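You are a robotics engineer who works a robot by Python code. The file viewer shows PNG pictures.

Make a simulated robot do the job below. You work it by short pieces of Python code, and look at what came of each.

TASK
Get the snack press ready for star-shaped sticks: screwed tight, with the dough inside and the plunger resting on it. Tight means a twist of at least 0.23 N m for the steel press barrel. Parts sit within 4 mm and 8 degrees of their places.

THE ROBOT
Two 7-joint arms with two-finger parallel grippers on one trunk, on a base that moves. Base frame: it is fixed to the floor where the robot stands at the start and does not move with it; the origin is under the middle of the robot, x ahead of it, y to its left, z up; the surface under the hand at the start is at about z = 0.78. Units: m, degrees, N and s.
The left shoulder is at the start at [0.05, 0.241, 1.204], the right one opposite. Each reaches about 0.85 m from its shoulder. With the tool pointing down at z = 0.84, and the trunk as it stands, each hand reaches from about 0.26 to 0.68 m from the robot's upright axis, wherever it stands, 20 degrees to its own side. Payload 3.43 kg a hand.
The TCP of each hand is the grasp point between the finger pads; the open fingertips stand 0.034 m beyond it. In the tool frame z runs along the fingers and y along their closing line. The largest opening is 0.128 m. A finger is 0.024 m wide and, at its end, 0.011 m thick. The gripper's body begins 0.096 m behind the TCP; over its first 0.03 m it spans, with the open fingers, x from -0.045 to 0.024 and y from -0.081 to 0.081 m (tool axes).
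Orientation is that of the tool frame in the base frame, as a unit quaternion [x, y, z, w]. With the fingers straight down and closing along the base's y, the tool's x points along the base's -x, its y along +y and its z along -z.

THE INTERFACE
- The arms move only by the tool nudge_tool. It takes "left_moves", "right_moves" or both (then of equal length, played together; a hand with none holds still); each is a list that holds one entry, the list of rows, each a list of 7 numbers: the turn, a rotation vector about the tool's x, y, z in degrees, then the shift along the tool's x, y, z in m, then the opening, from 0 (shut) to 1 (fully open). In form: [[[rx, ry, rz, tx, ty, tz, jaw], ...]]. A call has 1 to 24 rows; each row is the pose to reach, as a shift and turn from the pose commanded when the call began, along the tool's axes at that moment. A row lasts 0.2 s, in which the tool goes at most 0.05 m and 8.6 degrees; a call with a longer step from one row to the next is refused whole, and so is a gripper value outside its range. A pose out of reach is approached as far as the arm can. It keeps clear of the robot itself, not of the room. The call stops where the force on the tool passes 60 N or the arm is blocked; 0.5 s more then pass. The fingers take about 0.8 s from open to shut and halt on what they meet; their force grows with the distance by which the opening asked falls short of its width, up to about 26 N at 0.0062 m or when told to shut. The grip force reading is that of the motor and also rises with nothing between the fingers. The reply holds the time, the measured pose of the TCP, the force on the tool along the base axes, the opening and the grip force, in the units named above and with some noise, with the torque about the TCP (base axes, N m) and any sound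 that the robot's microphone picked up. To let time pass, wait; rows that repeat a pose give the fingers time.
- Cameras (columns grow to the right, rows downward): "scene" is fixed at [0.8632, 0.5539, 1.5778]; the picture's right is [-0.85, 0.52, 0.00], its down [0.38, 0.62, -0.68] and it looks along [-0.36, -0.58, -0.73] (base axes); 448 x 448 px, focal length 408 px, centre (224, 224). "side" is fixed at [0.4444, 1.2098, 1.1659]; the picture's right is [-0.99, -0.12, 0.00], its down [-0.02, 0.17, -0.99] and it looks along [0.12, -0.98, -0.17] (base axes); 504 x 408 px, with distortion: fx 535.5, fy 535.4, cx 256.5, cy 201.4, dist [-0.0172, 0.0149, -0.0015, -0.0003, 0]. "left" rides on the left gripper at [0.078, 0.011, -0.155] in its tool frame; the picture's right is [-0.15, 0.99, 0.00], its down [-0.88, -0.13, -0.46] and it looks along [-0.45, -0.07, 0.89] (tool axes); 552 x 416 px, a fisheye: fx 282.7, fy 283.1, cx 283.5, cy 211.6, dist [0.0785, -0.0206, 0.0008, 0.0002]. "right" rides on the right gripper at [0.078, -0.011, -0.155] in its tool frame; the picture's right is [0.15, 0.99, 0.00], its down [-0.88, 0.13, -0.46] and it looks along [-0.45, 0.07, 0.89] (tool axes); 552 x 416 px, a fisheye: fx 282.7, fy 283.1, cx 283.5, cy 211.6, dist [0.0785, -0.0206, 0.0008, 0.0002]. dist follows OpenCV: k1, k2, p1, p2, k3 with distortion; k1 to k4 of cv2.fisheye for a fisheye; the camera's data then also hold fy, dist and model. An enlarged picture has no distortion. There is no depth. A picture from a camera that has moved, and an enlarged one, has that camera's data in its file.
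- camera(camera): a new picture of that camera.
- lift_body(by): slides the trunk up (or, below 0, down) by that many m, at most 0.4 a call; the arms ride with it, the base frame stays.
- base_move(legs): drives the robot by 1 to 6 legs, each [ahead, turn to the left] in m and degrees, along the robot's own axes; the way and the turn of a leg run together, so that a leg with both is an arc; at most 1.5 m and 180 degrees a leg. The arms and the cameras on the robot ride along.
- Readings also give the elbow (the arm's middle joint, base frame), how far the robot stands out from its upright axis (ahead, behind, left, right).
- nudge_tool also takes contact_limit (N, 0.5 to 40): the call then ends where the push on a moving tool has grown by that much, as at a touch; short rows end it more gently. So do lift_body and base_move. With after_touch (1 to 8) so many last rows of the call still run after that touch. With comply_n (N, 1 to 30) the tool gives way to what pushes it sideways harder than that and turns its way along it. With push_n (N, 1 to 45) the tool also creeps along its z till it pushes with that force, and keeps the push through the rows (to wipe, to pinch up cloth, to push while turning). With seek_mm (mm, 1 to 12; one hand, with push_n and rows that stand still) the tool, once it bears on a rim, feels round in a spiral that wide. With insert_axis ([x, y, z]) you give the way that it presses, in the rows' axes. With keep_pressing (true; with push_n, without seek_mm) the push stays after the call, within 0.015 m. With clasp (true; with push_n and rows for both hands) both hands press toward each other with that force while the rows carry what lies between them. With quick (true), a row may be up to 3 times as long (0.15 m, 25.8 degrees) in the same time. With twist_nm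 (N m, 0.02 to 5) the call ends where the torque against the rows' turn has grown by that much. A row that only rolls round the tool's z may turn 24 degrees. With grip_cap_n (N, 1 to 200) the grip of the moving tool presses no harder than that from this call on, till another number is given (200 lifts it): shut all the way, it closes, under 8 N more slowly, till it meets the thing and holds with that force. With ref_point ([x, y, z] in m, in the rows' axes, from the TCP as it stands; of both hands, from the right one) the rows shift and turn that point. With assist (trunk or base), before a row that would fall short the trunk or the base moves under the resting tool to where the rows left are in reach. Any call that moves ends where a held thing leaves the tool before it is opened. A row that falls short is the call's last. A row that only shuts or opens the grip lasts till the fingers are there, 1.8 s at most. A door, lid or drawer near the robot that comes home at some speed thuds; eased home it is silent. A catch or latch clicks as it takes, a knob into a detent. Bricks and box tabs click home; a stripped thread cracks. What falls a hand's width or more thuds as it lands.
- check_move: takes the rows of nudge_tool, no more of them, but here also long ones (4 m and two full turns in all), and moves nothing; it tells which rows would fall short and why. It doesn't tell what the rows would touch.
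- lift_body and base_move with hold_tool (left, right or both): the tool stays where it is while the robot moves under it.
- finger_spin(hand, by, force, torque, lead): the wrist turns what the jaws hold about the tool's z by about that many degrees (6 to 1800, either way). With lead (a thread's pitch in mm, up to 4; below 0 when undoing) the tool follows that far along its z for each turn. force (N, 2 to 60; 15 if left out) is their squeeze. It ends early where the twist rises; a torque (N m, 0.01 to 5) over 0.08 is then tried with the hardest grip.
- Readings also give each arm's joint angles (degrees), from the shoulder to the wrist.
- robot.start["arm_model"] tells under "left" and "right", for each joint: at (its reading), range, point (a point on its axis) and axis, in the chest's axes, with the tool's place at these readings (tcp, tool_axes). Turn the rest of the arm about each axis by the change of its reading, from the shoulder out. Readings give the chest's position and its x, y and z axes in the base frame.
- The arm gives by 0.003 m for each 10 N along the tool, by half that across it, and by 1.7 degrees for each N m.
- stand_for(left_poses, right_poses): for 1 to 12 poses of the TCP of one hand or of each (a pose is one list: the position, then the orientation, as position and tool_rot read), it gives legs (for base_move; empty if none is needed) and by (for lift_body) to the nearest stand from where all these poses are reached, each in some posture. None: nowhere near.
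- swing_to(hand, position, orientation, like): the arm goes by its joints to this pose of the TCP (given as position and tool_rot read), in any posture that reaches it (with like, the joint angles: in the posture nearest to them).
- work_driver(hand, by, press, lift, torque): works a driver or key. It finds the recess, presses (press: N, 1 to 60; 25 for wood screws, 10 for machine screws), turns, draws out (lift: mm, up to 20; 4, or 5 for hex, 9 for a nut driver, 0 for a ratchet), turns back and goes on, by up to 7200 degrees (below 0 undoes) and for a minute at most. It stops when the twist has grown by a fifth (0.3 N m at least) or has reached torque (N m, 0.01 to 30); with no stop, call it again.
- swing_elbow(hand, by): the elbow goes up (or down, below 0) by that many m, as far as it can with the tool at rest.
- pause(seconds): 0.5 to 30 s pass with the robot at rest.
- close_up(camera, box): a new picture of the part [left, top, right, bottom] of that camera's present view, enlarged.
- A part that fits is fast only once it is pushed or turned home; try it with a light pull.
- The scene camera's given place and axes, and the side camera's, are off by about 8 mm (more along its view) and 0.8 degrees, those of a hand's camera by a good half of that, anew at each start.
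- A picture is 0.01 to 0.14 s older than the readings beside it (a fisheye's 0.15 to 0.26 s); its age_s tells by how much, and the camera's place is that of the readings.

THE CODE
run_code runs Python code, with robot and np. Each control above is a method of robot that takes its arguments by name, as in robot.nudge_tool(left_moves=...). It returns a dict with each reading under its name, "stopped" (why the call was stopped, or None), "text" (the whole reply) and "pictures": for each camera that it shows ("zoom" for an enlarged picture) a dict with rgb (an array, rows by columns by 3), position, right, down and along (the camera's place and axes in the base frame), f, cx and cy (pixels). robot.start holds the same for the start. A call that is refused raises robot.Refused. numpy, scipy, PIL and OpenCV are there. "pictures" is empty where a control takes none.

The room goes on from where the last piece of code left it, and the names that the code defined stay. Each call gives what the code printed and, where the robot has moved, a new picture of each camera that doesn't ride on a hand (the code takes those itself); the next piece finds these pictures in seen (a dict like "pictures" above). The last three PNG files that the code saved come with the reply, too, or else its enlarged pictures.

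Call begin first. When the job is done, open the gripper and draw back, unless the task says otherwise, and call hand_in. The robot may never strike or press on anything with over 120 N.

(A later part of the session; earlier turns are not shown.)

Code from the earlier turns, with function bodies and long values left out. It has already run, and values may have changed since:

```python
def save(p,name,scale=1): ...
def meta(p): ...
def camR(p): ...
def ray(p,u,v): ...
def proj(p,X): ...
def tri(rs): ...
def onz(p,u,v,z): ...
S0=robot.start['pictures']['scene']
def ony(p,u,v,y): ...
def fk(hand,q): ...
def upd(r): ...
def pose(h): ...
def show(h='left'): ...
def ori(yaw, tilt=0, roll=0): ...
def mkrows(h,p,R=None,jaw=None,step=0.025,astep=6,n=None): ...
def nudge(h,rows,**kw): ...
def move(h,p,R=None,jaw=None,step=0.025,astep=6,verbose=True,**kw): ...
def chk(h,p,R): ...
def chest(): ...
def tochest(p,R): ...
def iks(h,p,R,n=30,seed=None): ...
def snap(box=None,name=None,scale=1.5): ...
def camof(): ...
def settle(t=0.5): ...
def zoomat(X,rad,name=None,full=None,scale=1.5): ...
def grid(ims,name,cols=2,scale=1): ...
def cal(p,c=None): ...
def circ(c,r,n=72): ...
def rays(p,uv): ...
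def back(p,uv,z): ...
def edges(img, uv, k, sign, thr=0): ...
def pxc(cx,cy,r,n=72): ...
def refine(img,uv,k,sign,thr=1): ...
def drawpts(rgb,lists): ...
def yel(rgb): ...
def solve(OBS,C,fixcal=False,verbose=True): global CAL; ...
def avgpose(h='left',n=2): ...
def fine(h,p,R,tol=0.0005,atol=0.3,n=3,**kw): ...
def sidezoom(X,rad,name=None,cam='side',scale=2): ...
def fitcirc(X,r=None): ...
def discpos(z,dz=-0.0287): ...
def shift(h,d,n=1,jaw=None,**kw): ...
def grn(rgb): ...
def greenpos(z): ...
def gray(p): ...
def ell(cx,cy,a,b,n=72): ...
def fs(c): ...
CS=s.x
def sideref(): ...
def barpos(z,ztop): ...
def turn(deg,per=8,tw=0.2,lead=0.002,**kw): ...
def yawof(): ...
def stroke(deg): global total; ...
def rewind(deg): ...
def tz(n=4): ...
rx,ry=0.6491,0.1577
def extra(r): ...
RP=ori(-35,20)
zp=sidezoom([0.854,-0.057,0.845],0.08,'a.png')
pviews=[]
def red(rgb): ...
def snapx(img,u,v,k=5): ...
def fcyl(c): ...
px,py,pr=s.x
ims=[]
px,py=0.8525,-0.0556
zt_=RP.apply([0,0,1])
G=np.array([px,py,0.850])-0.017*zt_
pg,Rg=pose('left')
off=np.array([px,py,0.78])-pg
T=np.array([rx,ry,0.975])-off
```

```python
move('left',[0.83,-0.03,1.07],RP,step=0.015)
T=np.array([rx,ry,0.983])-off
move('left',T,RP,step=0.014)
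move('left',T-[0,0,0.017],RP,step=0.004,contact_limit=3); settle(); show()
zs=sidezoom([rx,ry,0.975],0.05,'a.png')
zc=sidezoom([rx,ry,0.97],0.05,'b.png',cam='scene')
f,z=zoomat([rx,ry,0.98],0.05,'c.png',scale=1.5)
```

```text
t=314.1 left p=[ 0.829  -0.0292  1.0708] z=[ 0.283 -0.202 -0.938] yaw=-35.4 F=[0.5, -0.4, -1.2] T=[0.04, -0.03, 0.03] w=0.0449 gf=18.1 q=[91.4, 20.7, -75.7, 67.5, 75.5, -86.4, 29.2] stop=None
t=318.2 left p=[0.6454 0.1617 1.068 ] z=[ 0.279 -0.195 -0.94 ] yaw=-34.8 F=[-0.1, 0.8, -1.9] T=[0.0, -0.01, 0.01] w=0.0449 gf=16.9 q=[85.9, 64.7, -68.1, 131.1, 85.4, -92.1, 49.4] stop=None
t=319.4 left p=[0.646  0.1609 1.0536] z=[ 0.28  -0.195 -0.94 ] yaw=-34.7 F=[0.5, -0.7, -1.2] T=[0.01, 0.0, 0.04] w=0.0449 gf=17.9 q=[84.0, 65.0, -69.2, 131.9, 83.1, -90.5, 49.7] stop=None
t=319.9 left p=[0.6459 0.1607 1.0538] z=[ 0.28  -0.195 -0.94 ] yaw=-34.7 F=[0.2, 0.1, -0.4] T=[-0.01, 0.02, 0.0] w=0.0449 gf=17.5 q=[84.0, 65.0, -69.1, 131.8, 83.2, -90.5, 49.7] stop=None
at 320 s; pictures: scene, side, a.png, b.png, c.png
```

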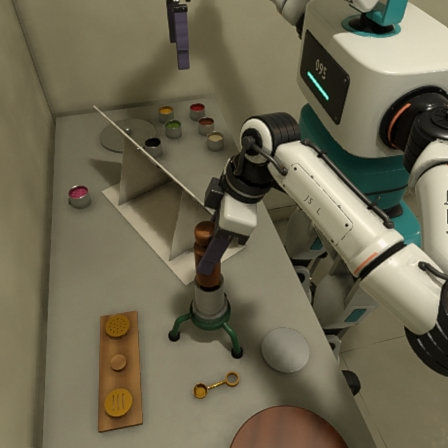

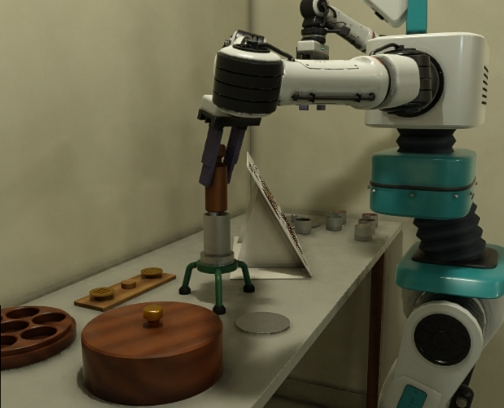

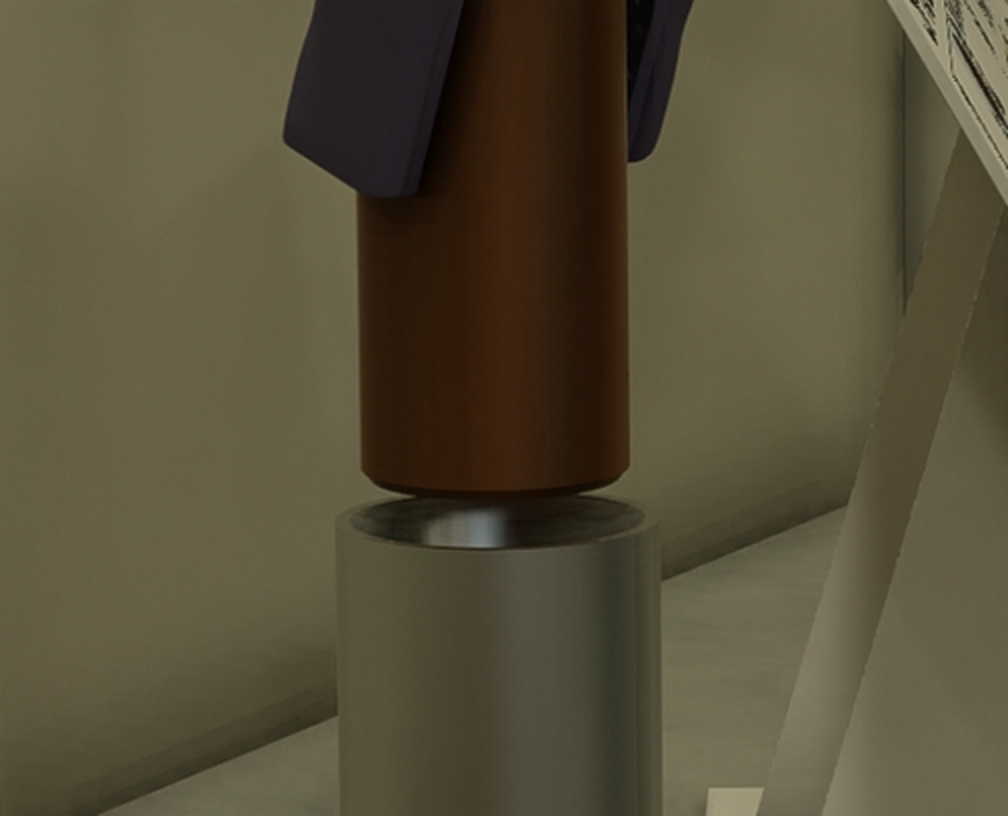

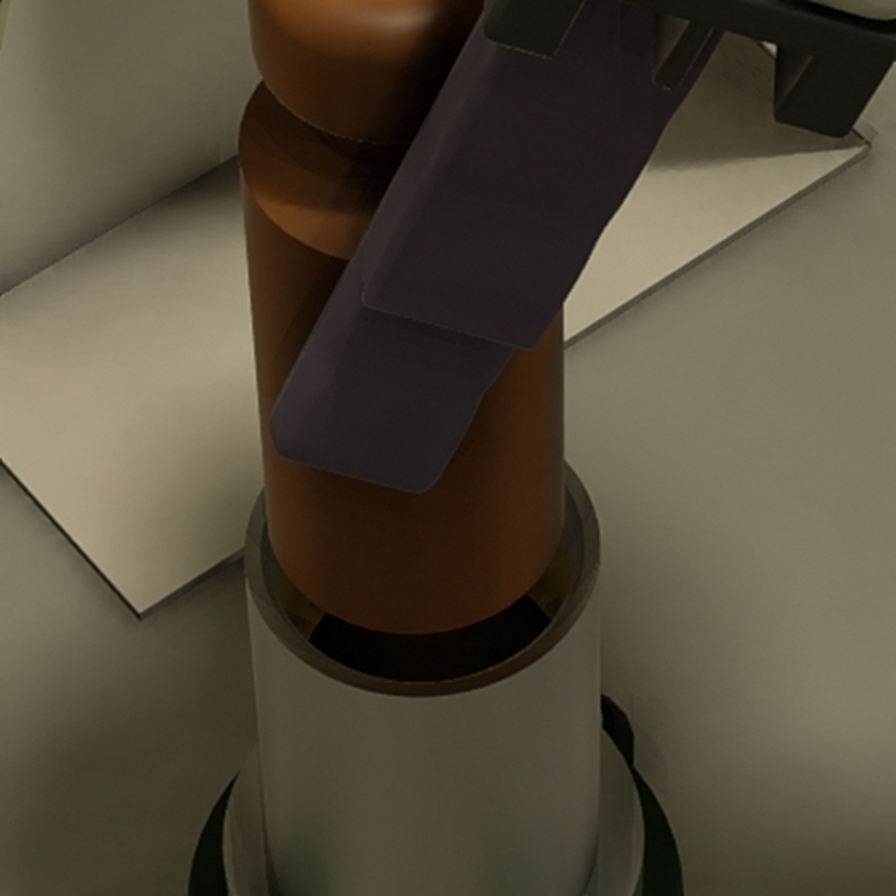

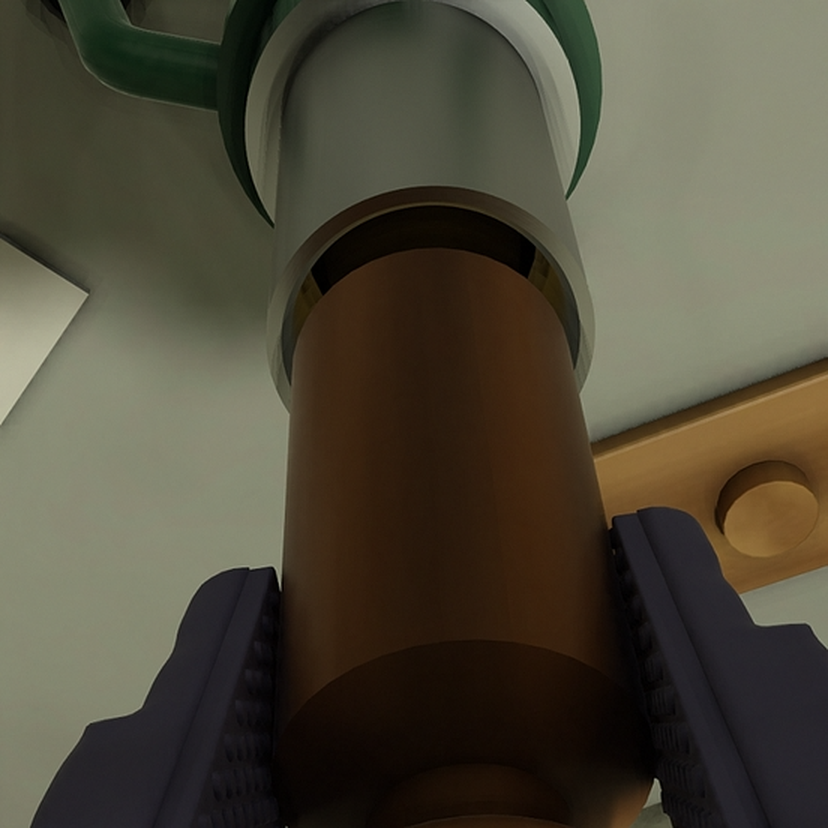

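```python
shift('left',[-0.0006,0.0006,0],2)
r=shift('left',[0,0,-0.030],15,contact_limit=3); show()
if not r['stopped']:
    r=shift('left',[0,0,-0.014],14,contact_limit=2.5); show()
settle(); show()
zs=sidezoom([rx,ry,0.98],0.07,'a.png')
f,z=zoomat([rx,ry,0.97],0.05,'c.png',scale=1.5)
```

```text
t=323.8 left p=[0.6445 0.1616 1.0247] z=[ 0.28  -0.195 -0.94 ] yaw=-34.7 F=[-0.1, 0.0, -1.2] T=[-0.02, 0.01, 0.01] w=0.0449 gf=17.5 q=[79.9, 66.0, -71.3, 133.1, 78.2, -87.0, 50.0] stop=None
t=326.2 left p=[0.6438 0.161  1.0159] z=[ 0.28  -0.195 -0.94 ] yaw=-34.7 F=[-0.3, 0.6, 0.0] T=[0.01, 0.0, -0.01] w=0.0449 gf=17.5 q=[78.8, 66.1, -71.9, 133.3, 76.8, -86.1, 50.1] stop=stopped in row 10 (left hand): the force on the tool changed by as much as was asked; the commanded pose now lies on the row's line, as far along as the tool got
t=326.8 left p=[0.6438 0.161  1.0159] z=[ 0.28  -0.195 -0.94 ] yaw=-34.7 F=[0.2, -0.7, -0.3] T=[0.0, 0.0, 0.02] w=0.0449 gf=17.5 q=[78.8, 66.1, -71.9, 133.3, 76.8, -86.1, 50.1] stop=None
at 327 s; pictures: scene, side, a.png, c.png
```

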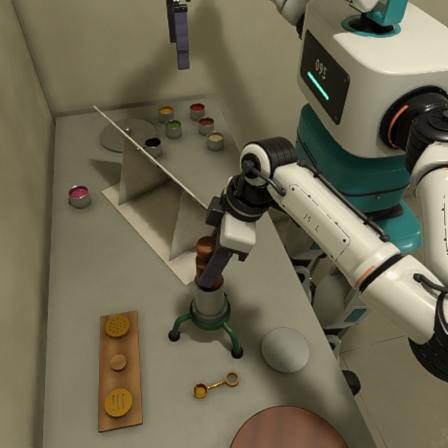

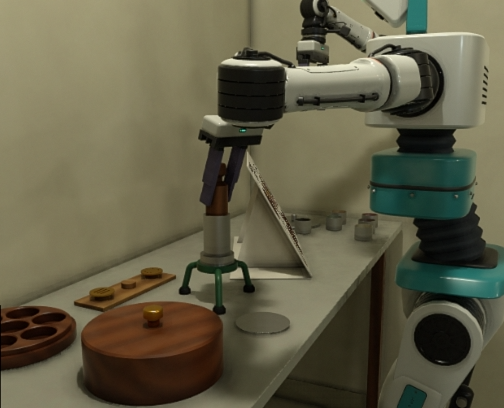

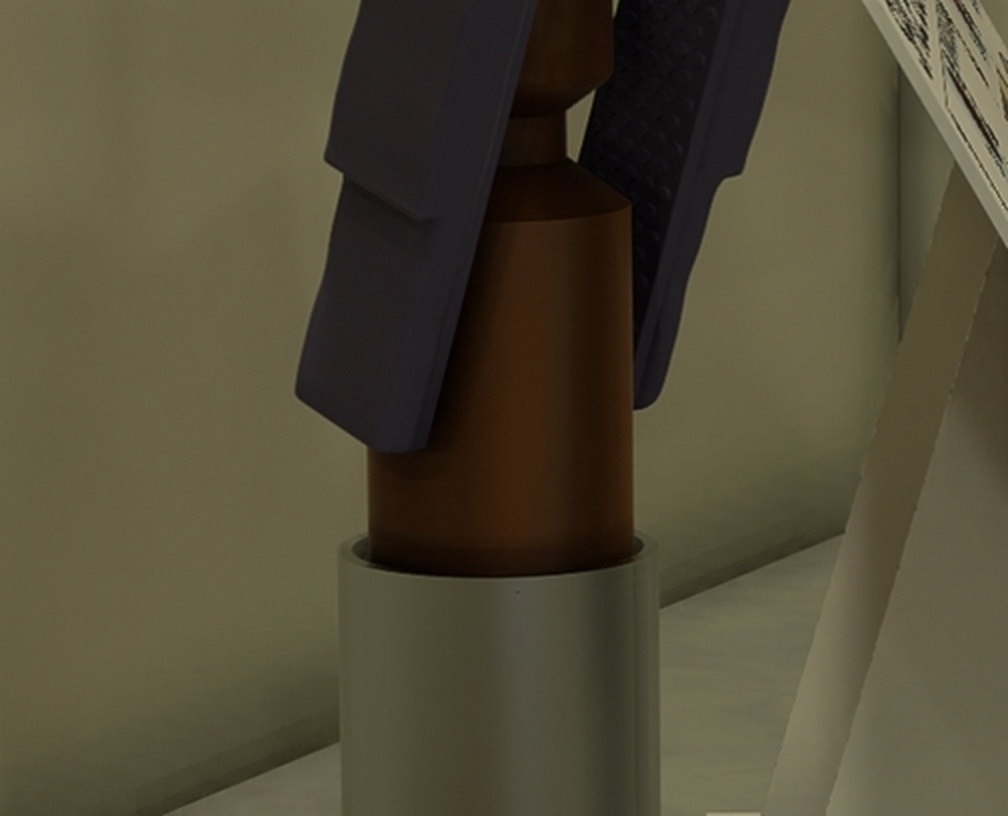

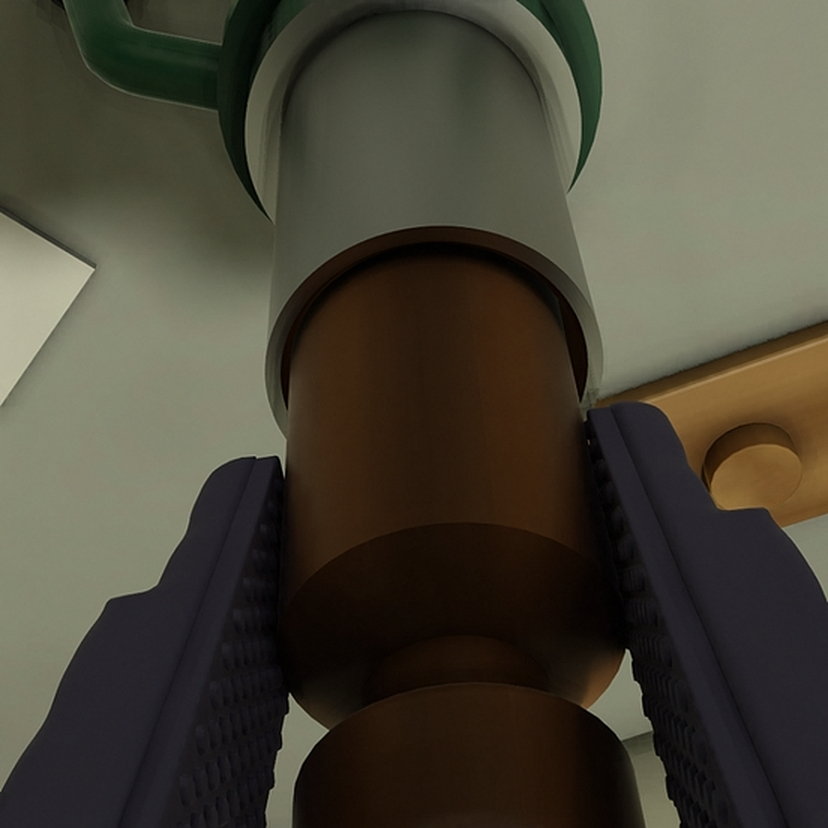

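```python
r=nudge('left',[[0,0,0,0,0,0,0.052/0.128]]); print(extra(r))
r=nudge('left',[[0,0,0,0,0,0,0.75]]); show()
p,R=pose('left'); p1=p-0.11*zt_
chk('left',p1,RP)
move('left',p1,RP,step=0.008,contact_limit=4)
chk('left',[0.58,0.30,1.13],RP)
zs=sidezoom([rx,ry,0.93],0.16,'a.png')
f,z=zoomat([rx,ry,0.98],0.08,'b.png',scale=1.5)
```

```text
[]
t=328.8 left p=[0.6435 0.1606 1.016 ] z=[ 0.28  -0.195 -0.94 ] yaw=-34.7 F=[-0.5, -0.2, 0.0] T=[0.02, 0.02, 0.0] w=0.0965 gf=0.0 q=[78.8, 66.1, -71.9, 133.3, 76.8, -86.1, 50.2] stop=None
every row is in reach
t=333.5 left p=[0.6129 0.1813 1.119 ] z=[ 0.278 -0.198 -0.94 ] yaw=-35.2 F=[0.4, -0.2, 0.3] T=[0.01, 0.02, -0.01] w=0.0965 gf=0.0 q=[91.2, 67.3, -60.3, 134.2, 96.5, -99.0, 50.7] stop=None
every row is in reach
at 334 s; pictures: scene, side, a.png, b.png
```

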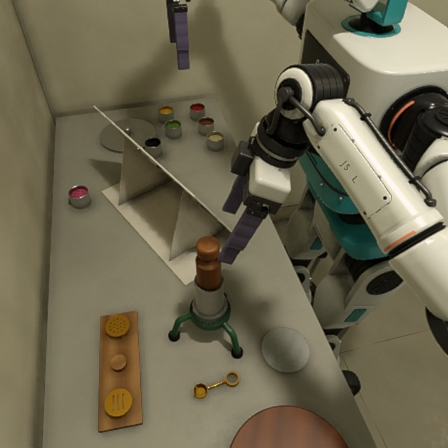

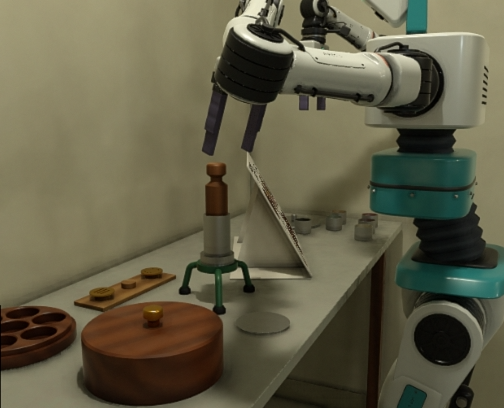

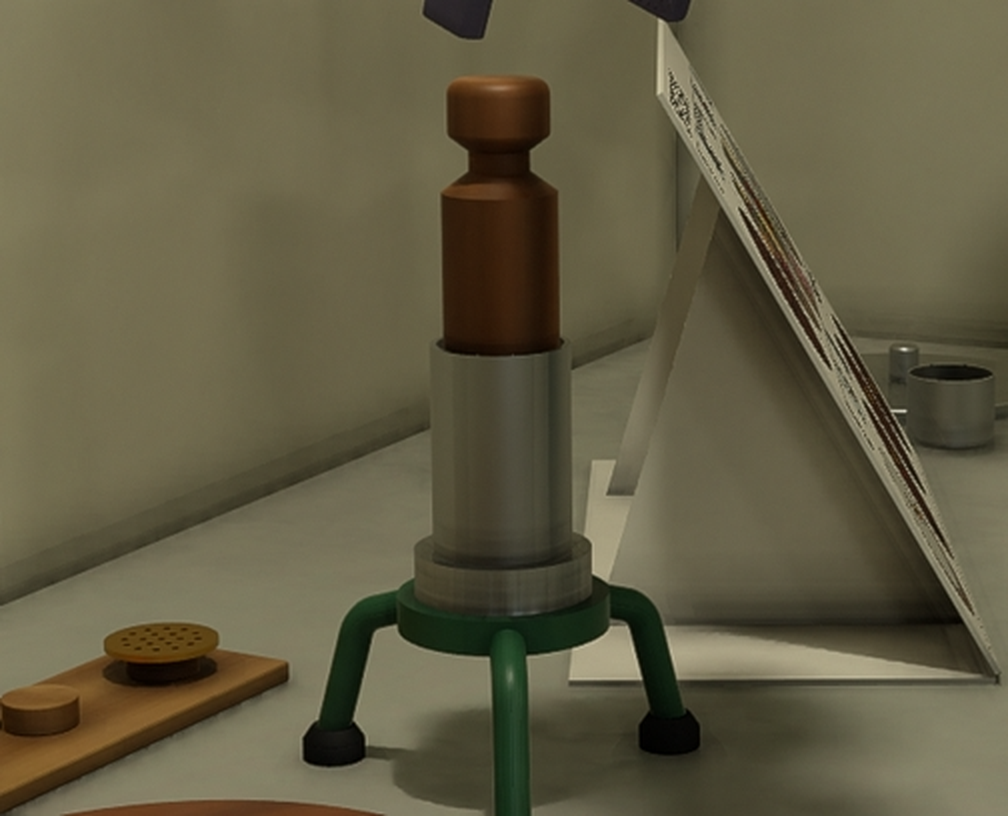

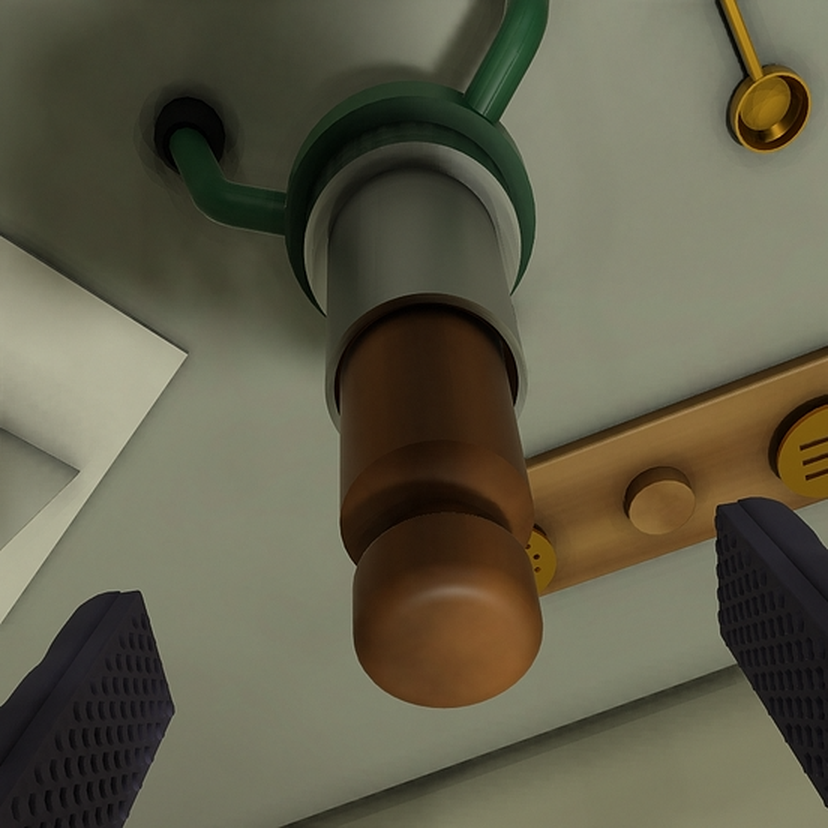

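```python
move('left',[0.60,0.32,1.14],RP,jaw=1.0,step=0.015)
r=upd(robot.base_move(legs=[[-0.12,0]])); show(); print(extra(r))
settle(2)
zs=sidezoom([rx,ry,0.93],0.16,'a.png')
print('plunger top',ony(cal(zs,CS),499/2,78/2,ry),'expected',0.9285+0.134)
sc=robot.camera(camera='scene')['pictures']['scene']
grid([S0['rgb'],sc['rgb']],'b.png',scale=1.7)
```

```text
t=335.9 left p=[0.5993 0.3214 1.1417] z=[ 0.283 -0.197 -0.939] yaw=-35.1 F=[0.4, 0.0, 0.3] T=[0.02, 0.0, 0.04] w=0.1278 gf=0.0 q=[90.3, 99.1, -54.0, 133.3, 108.5, -97.1, 22.0] stop=None
t=337.4 left p=[0.4848 0.3599 1.141 ] z=[ 0.281 -0.195 -0.94 ] yaw=-35.2 F=[-0.2, -0.6, 0.0] T=[-0.04, -0.01, 0.0] w=0.1278 gf=0.0 q=[90.4, 98.9, -53.9, 133.3, 108.4, -97.3, 22.1] stop=None
[]
plunger top [0.6491 0.1577 1.0638] expected 1.0625
at 339 s; pictures: scene, side, a.png, b.png
```

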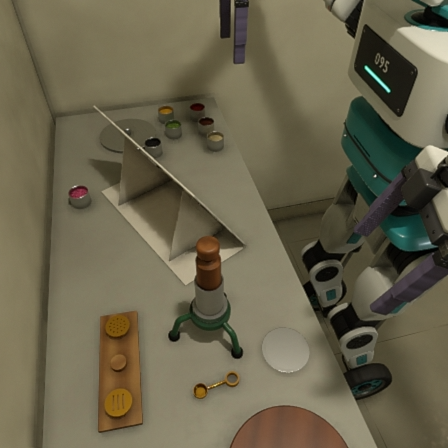

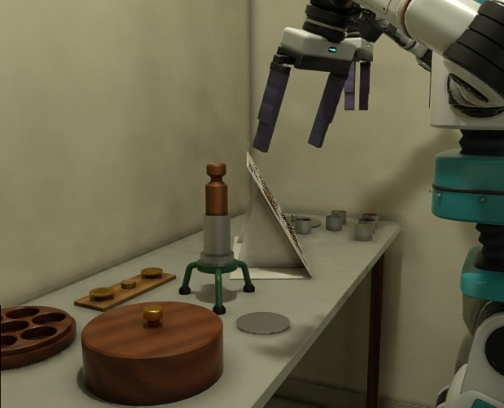

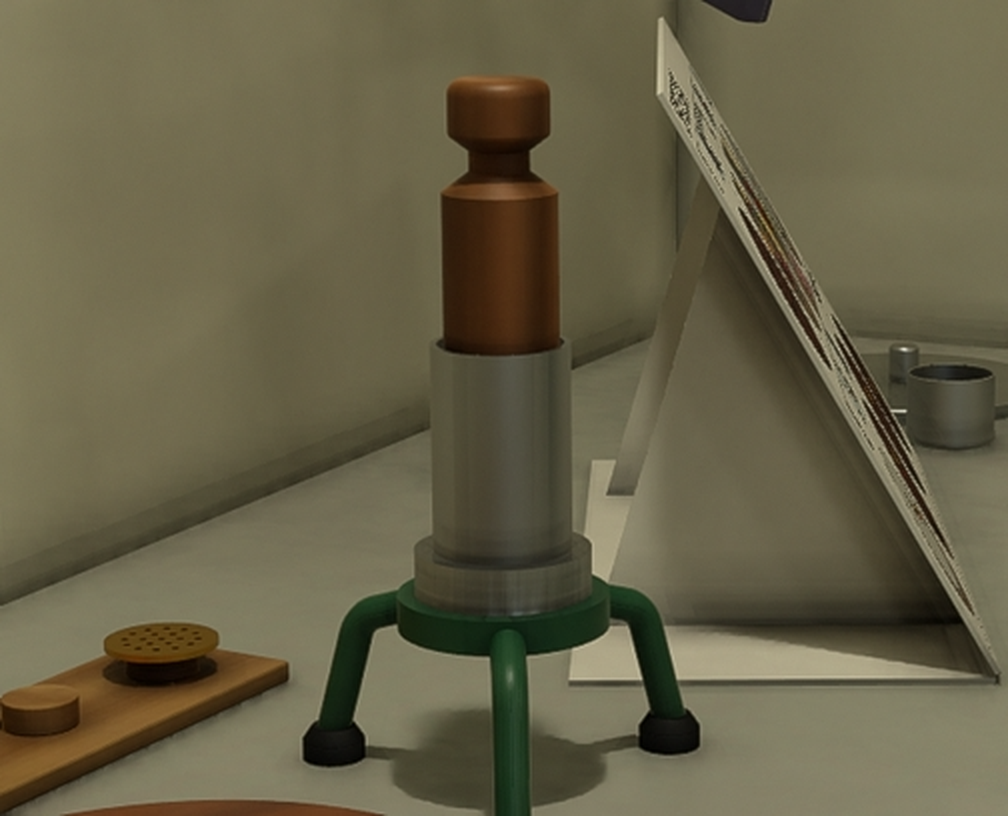

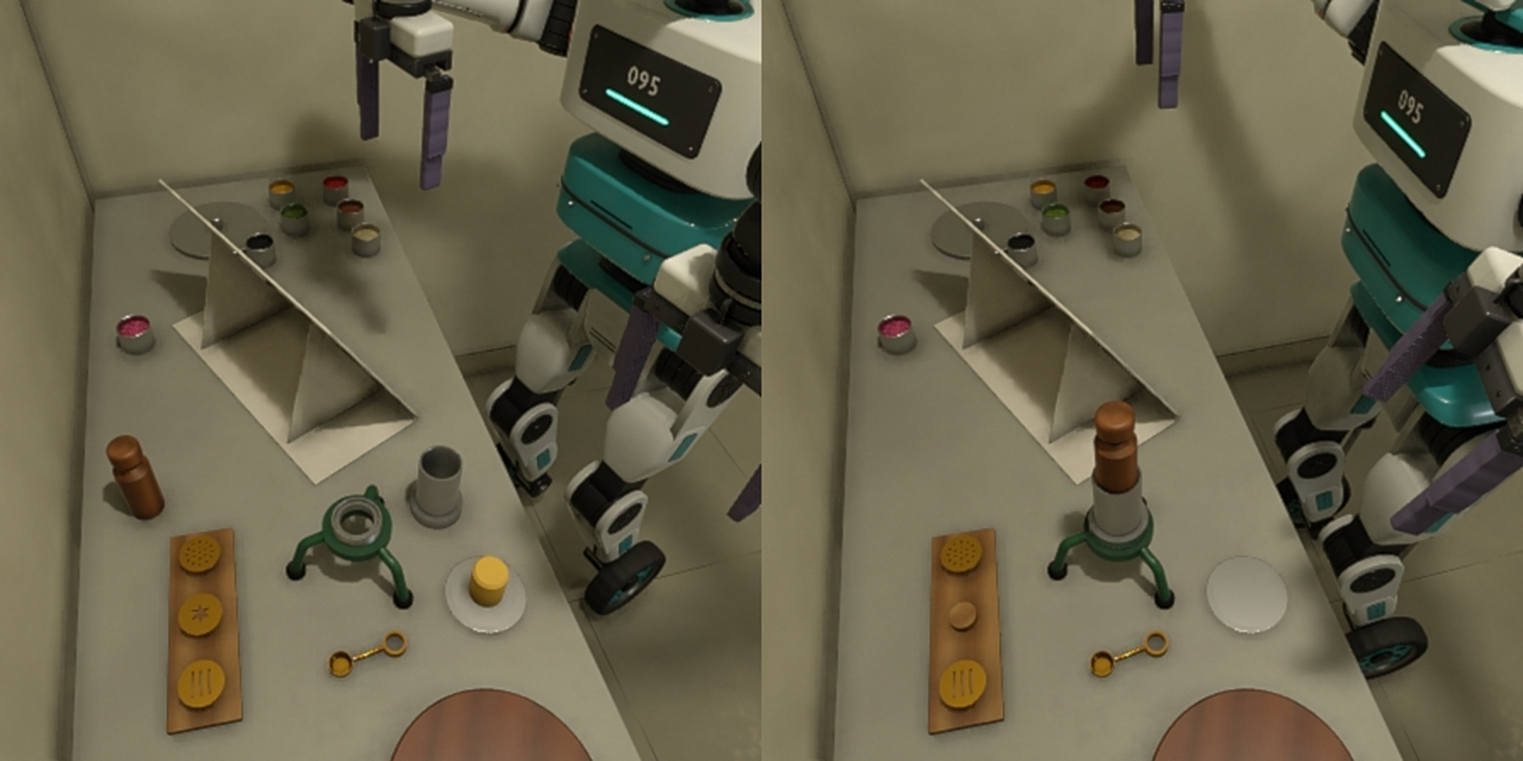

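Request:
hand_in()

```text
Handed in.
```

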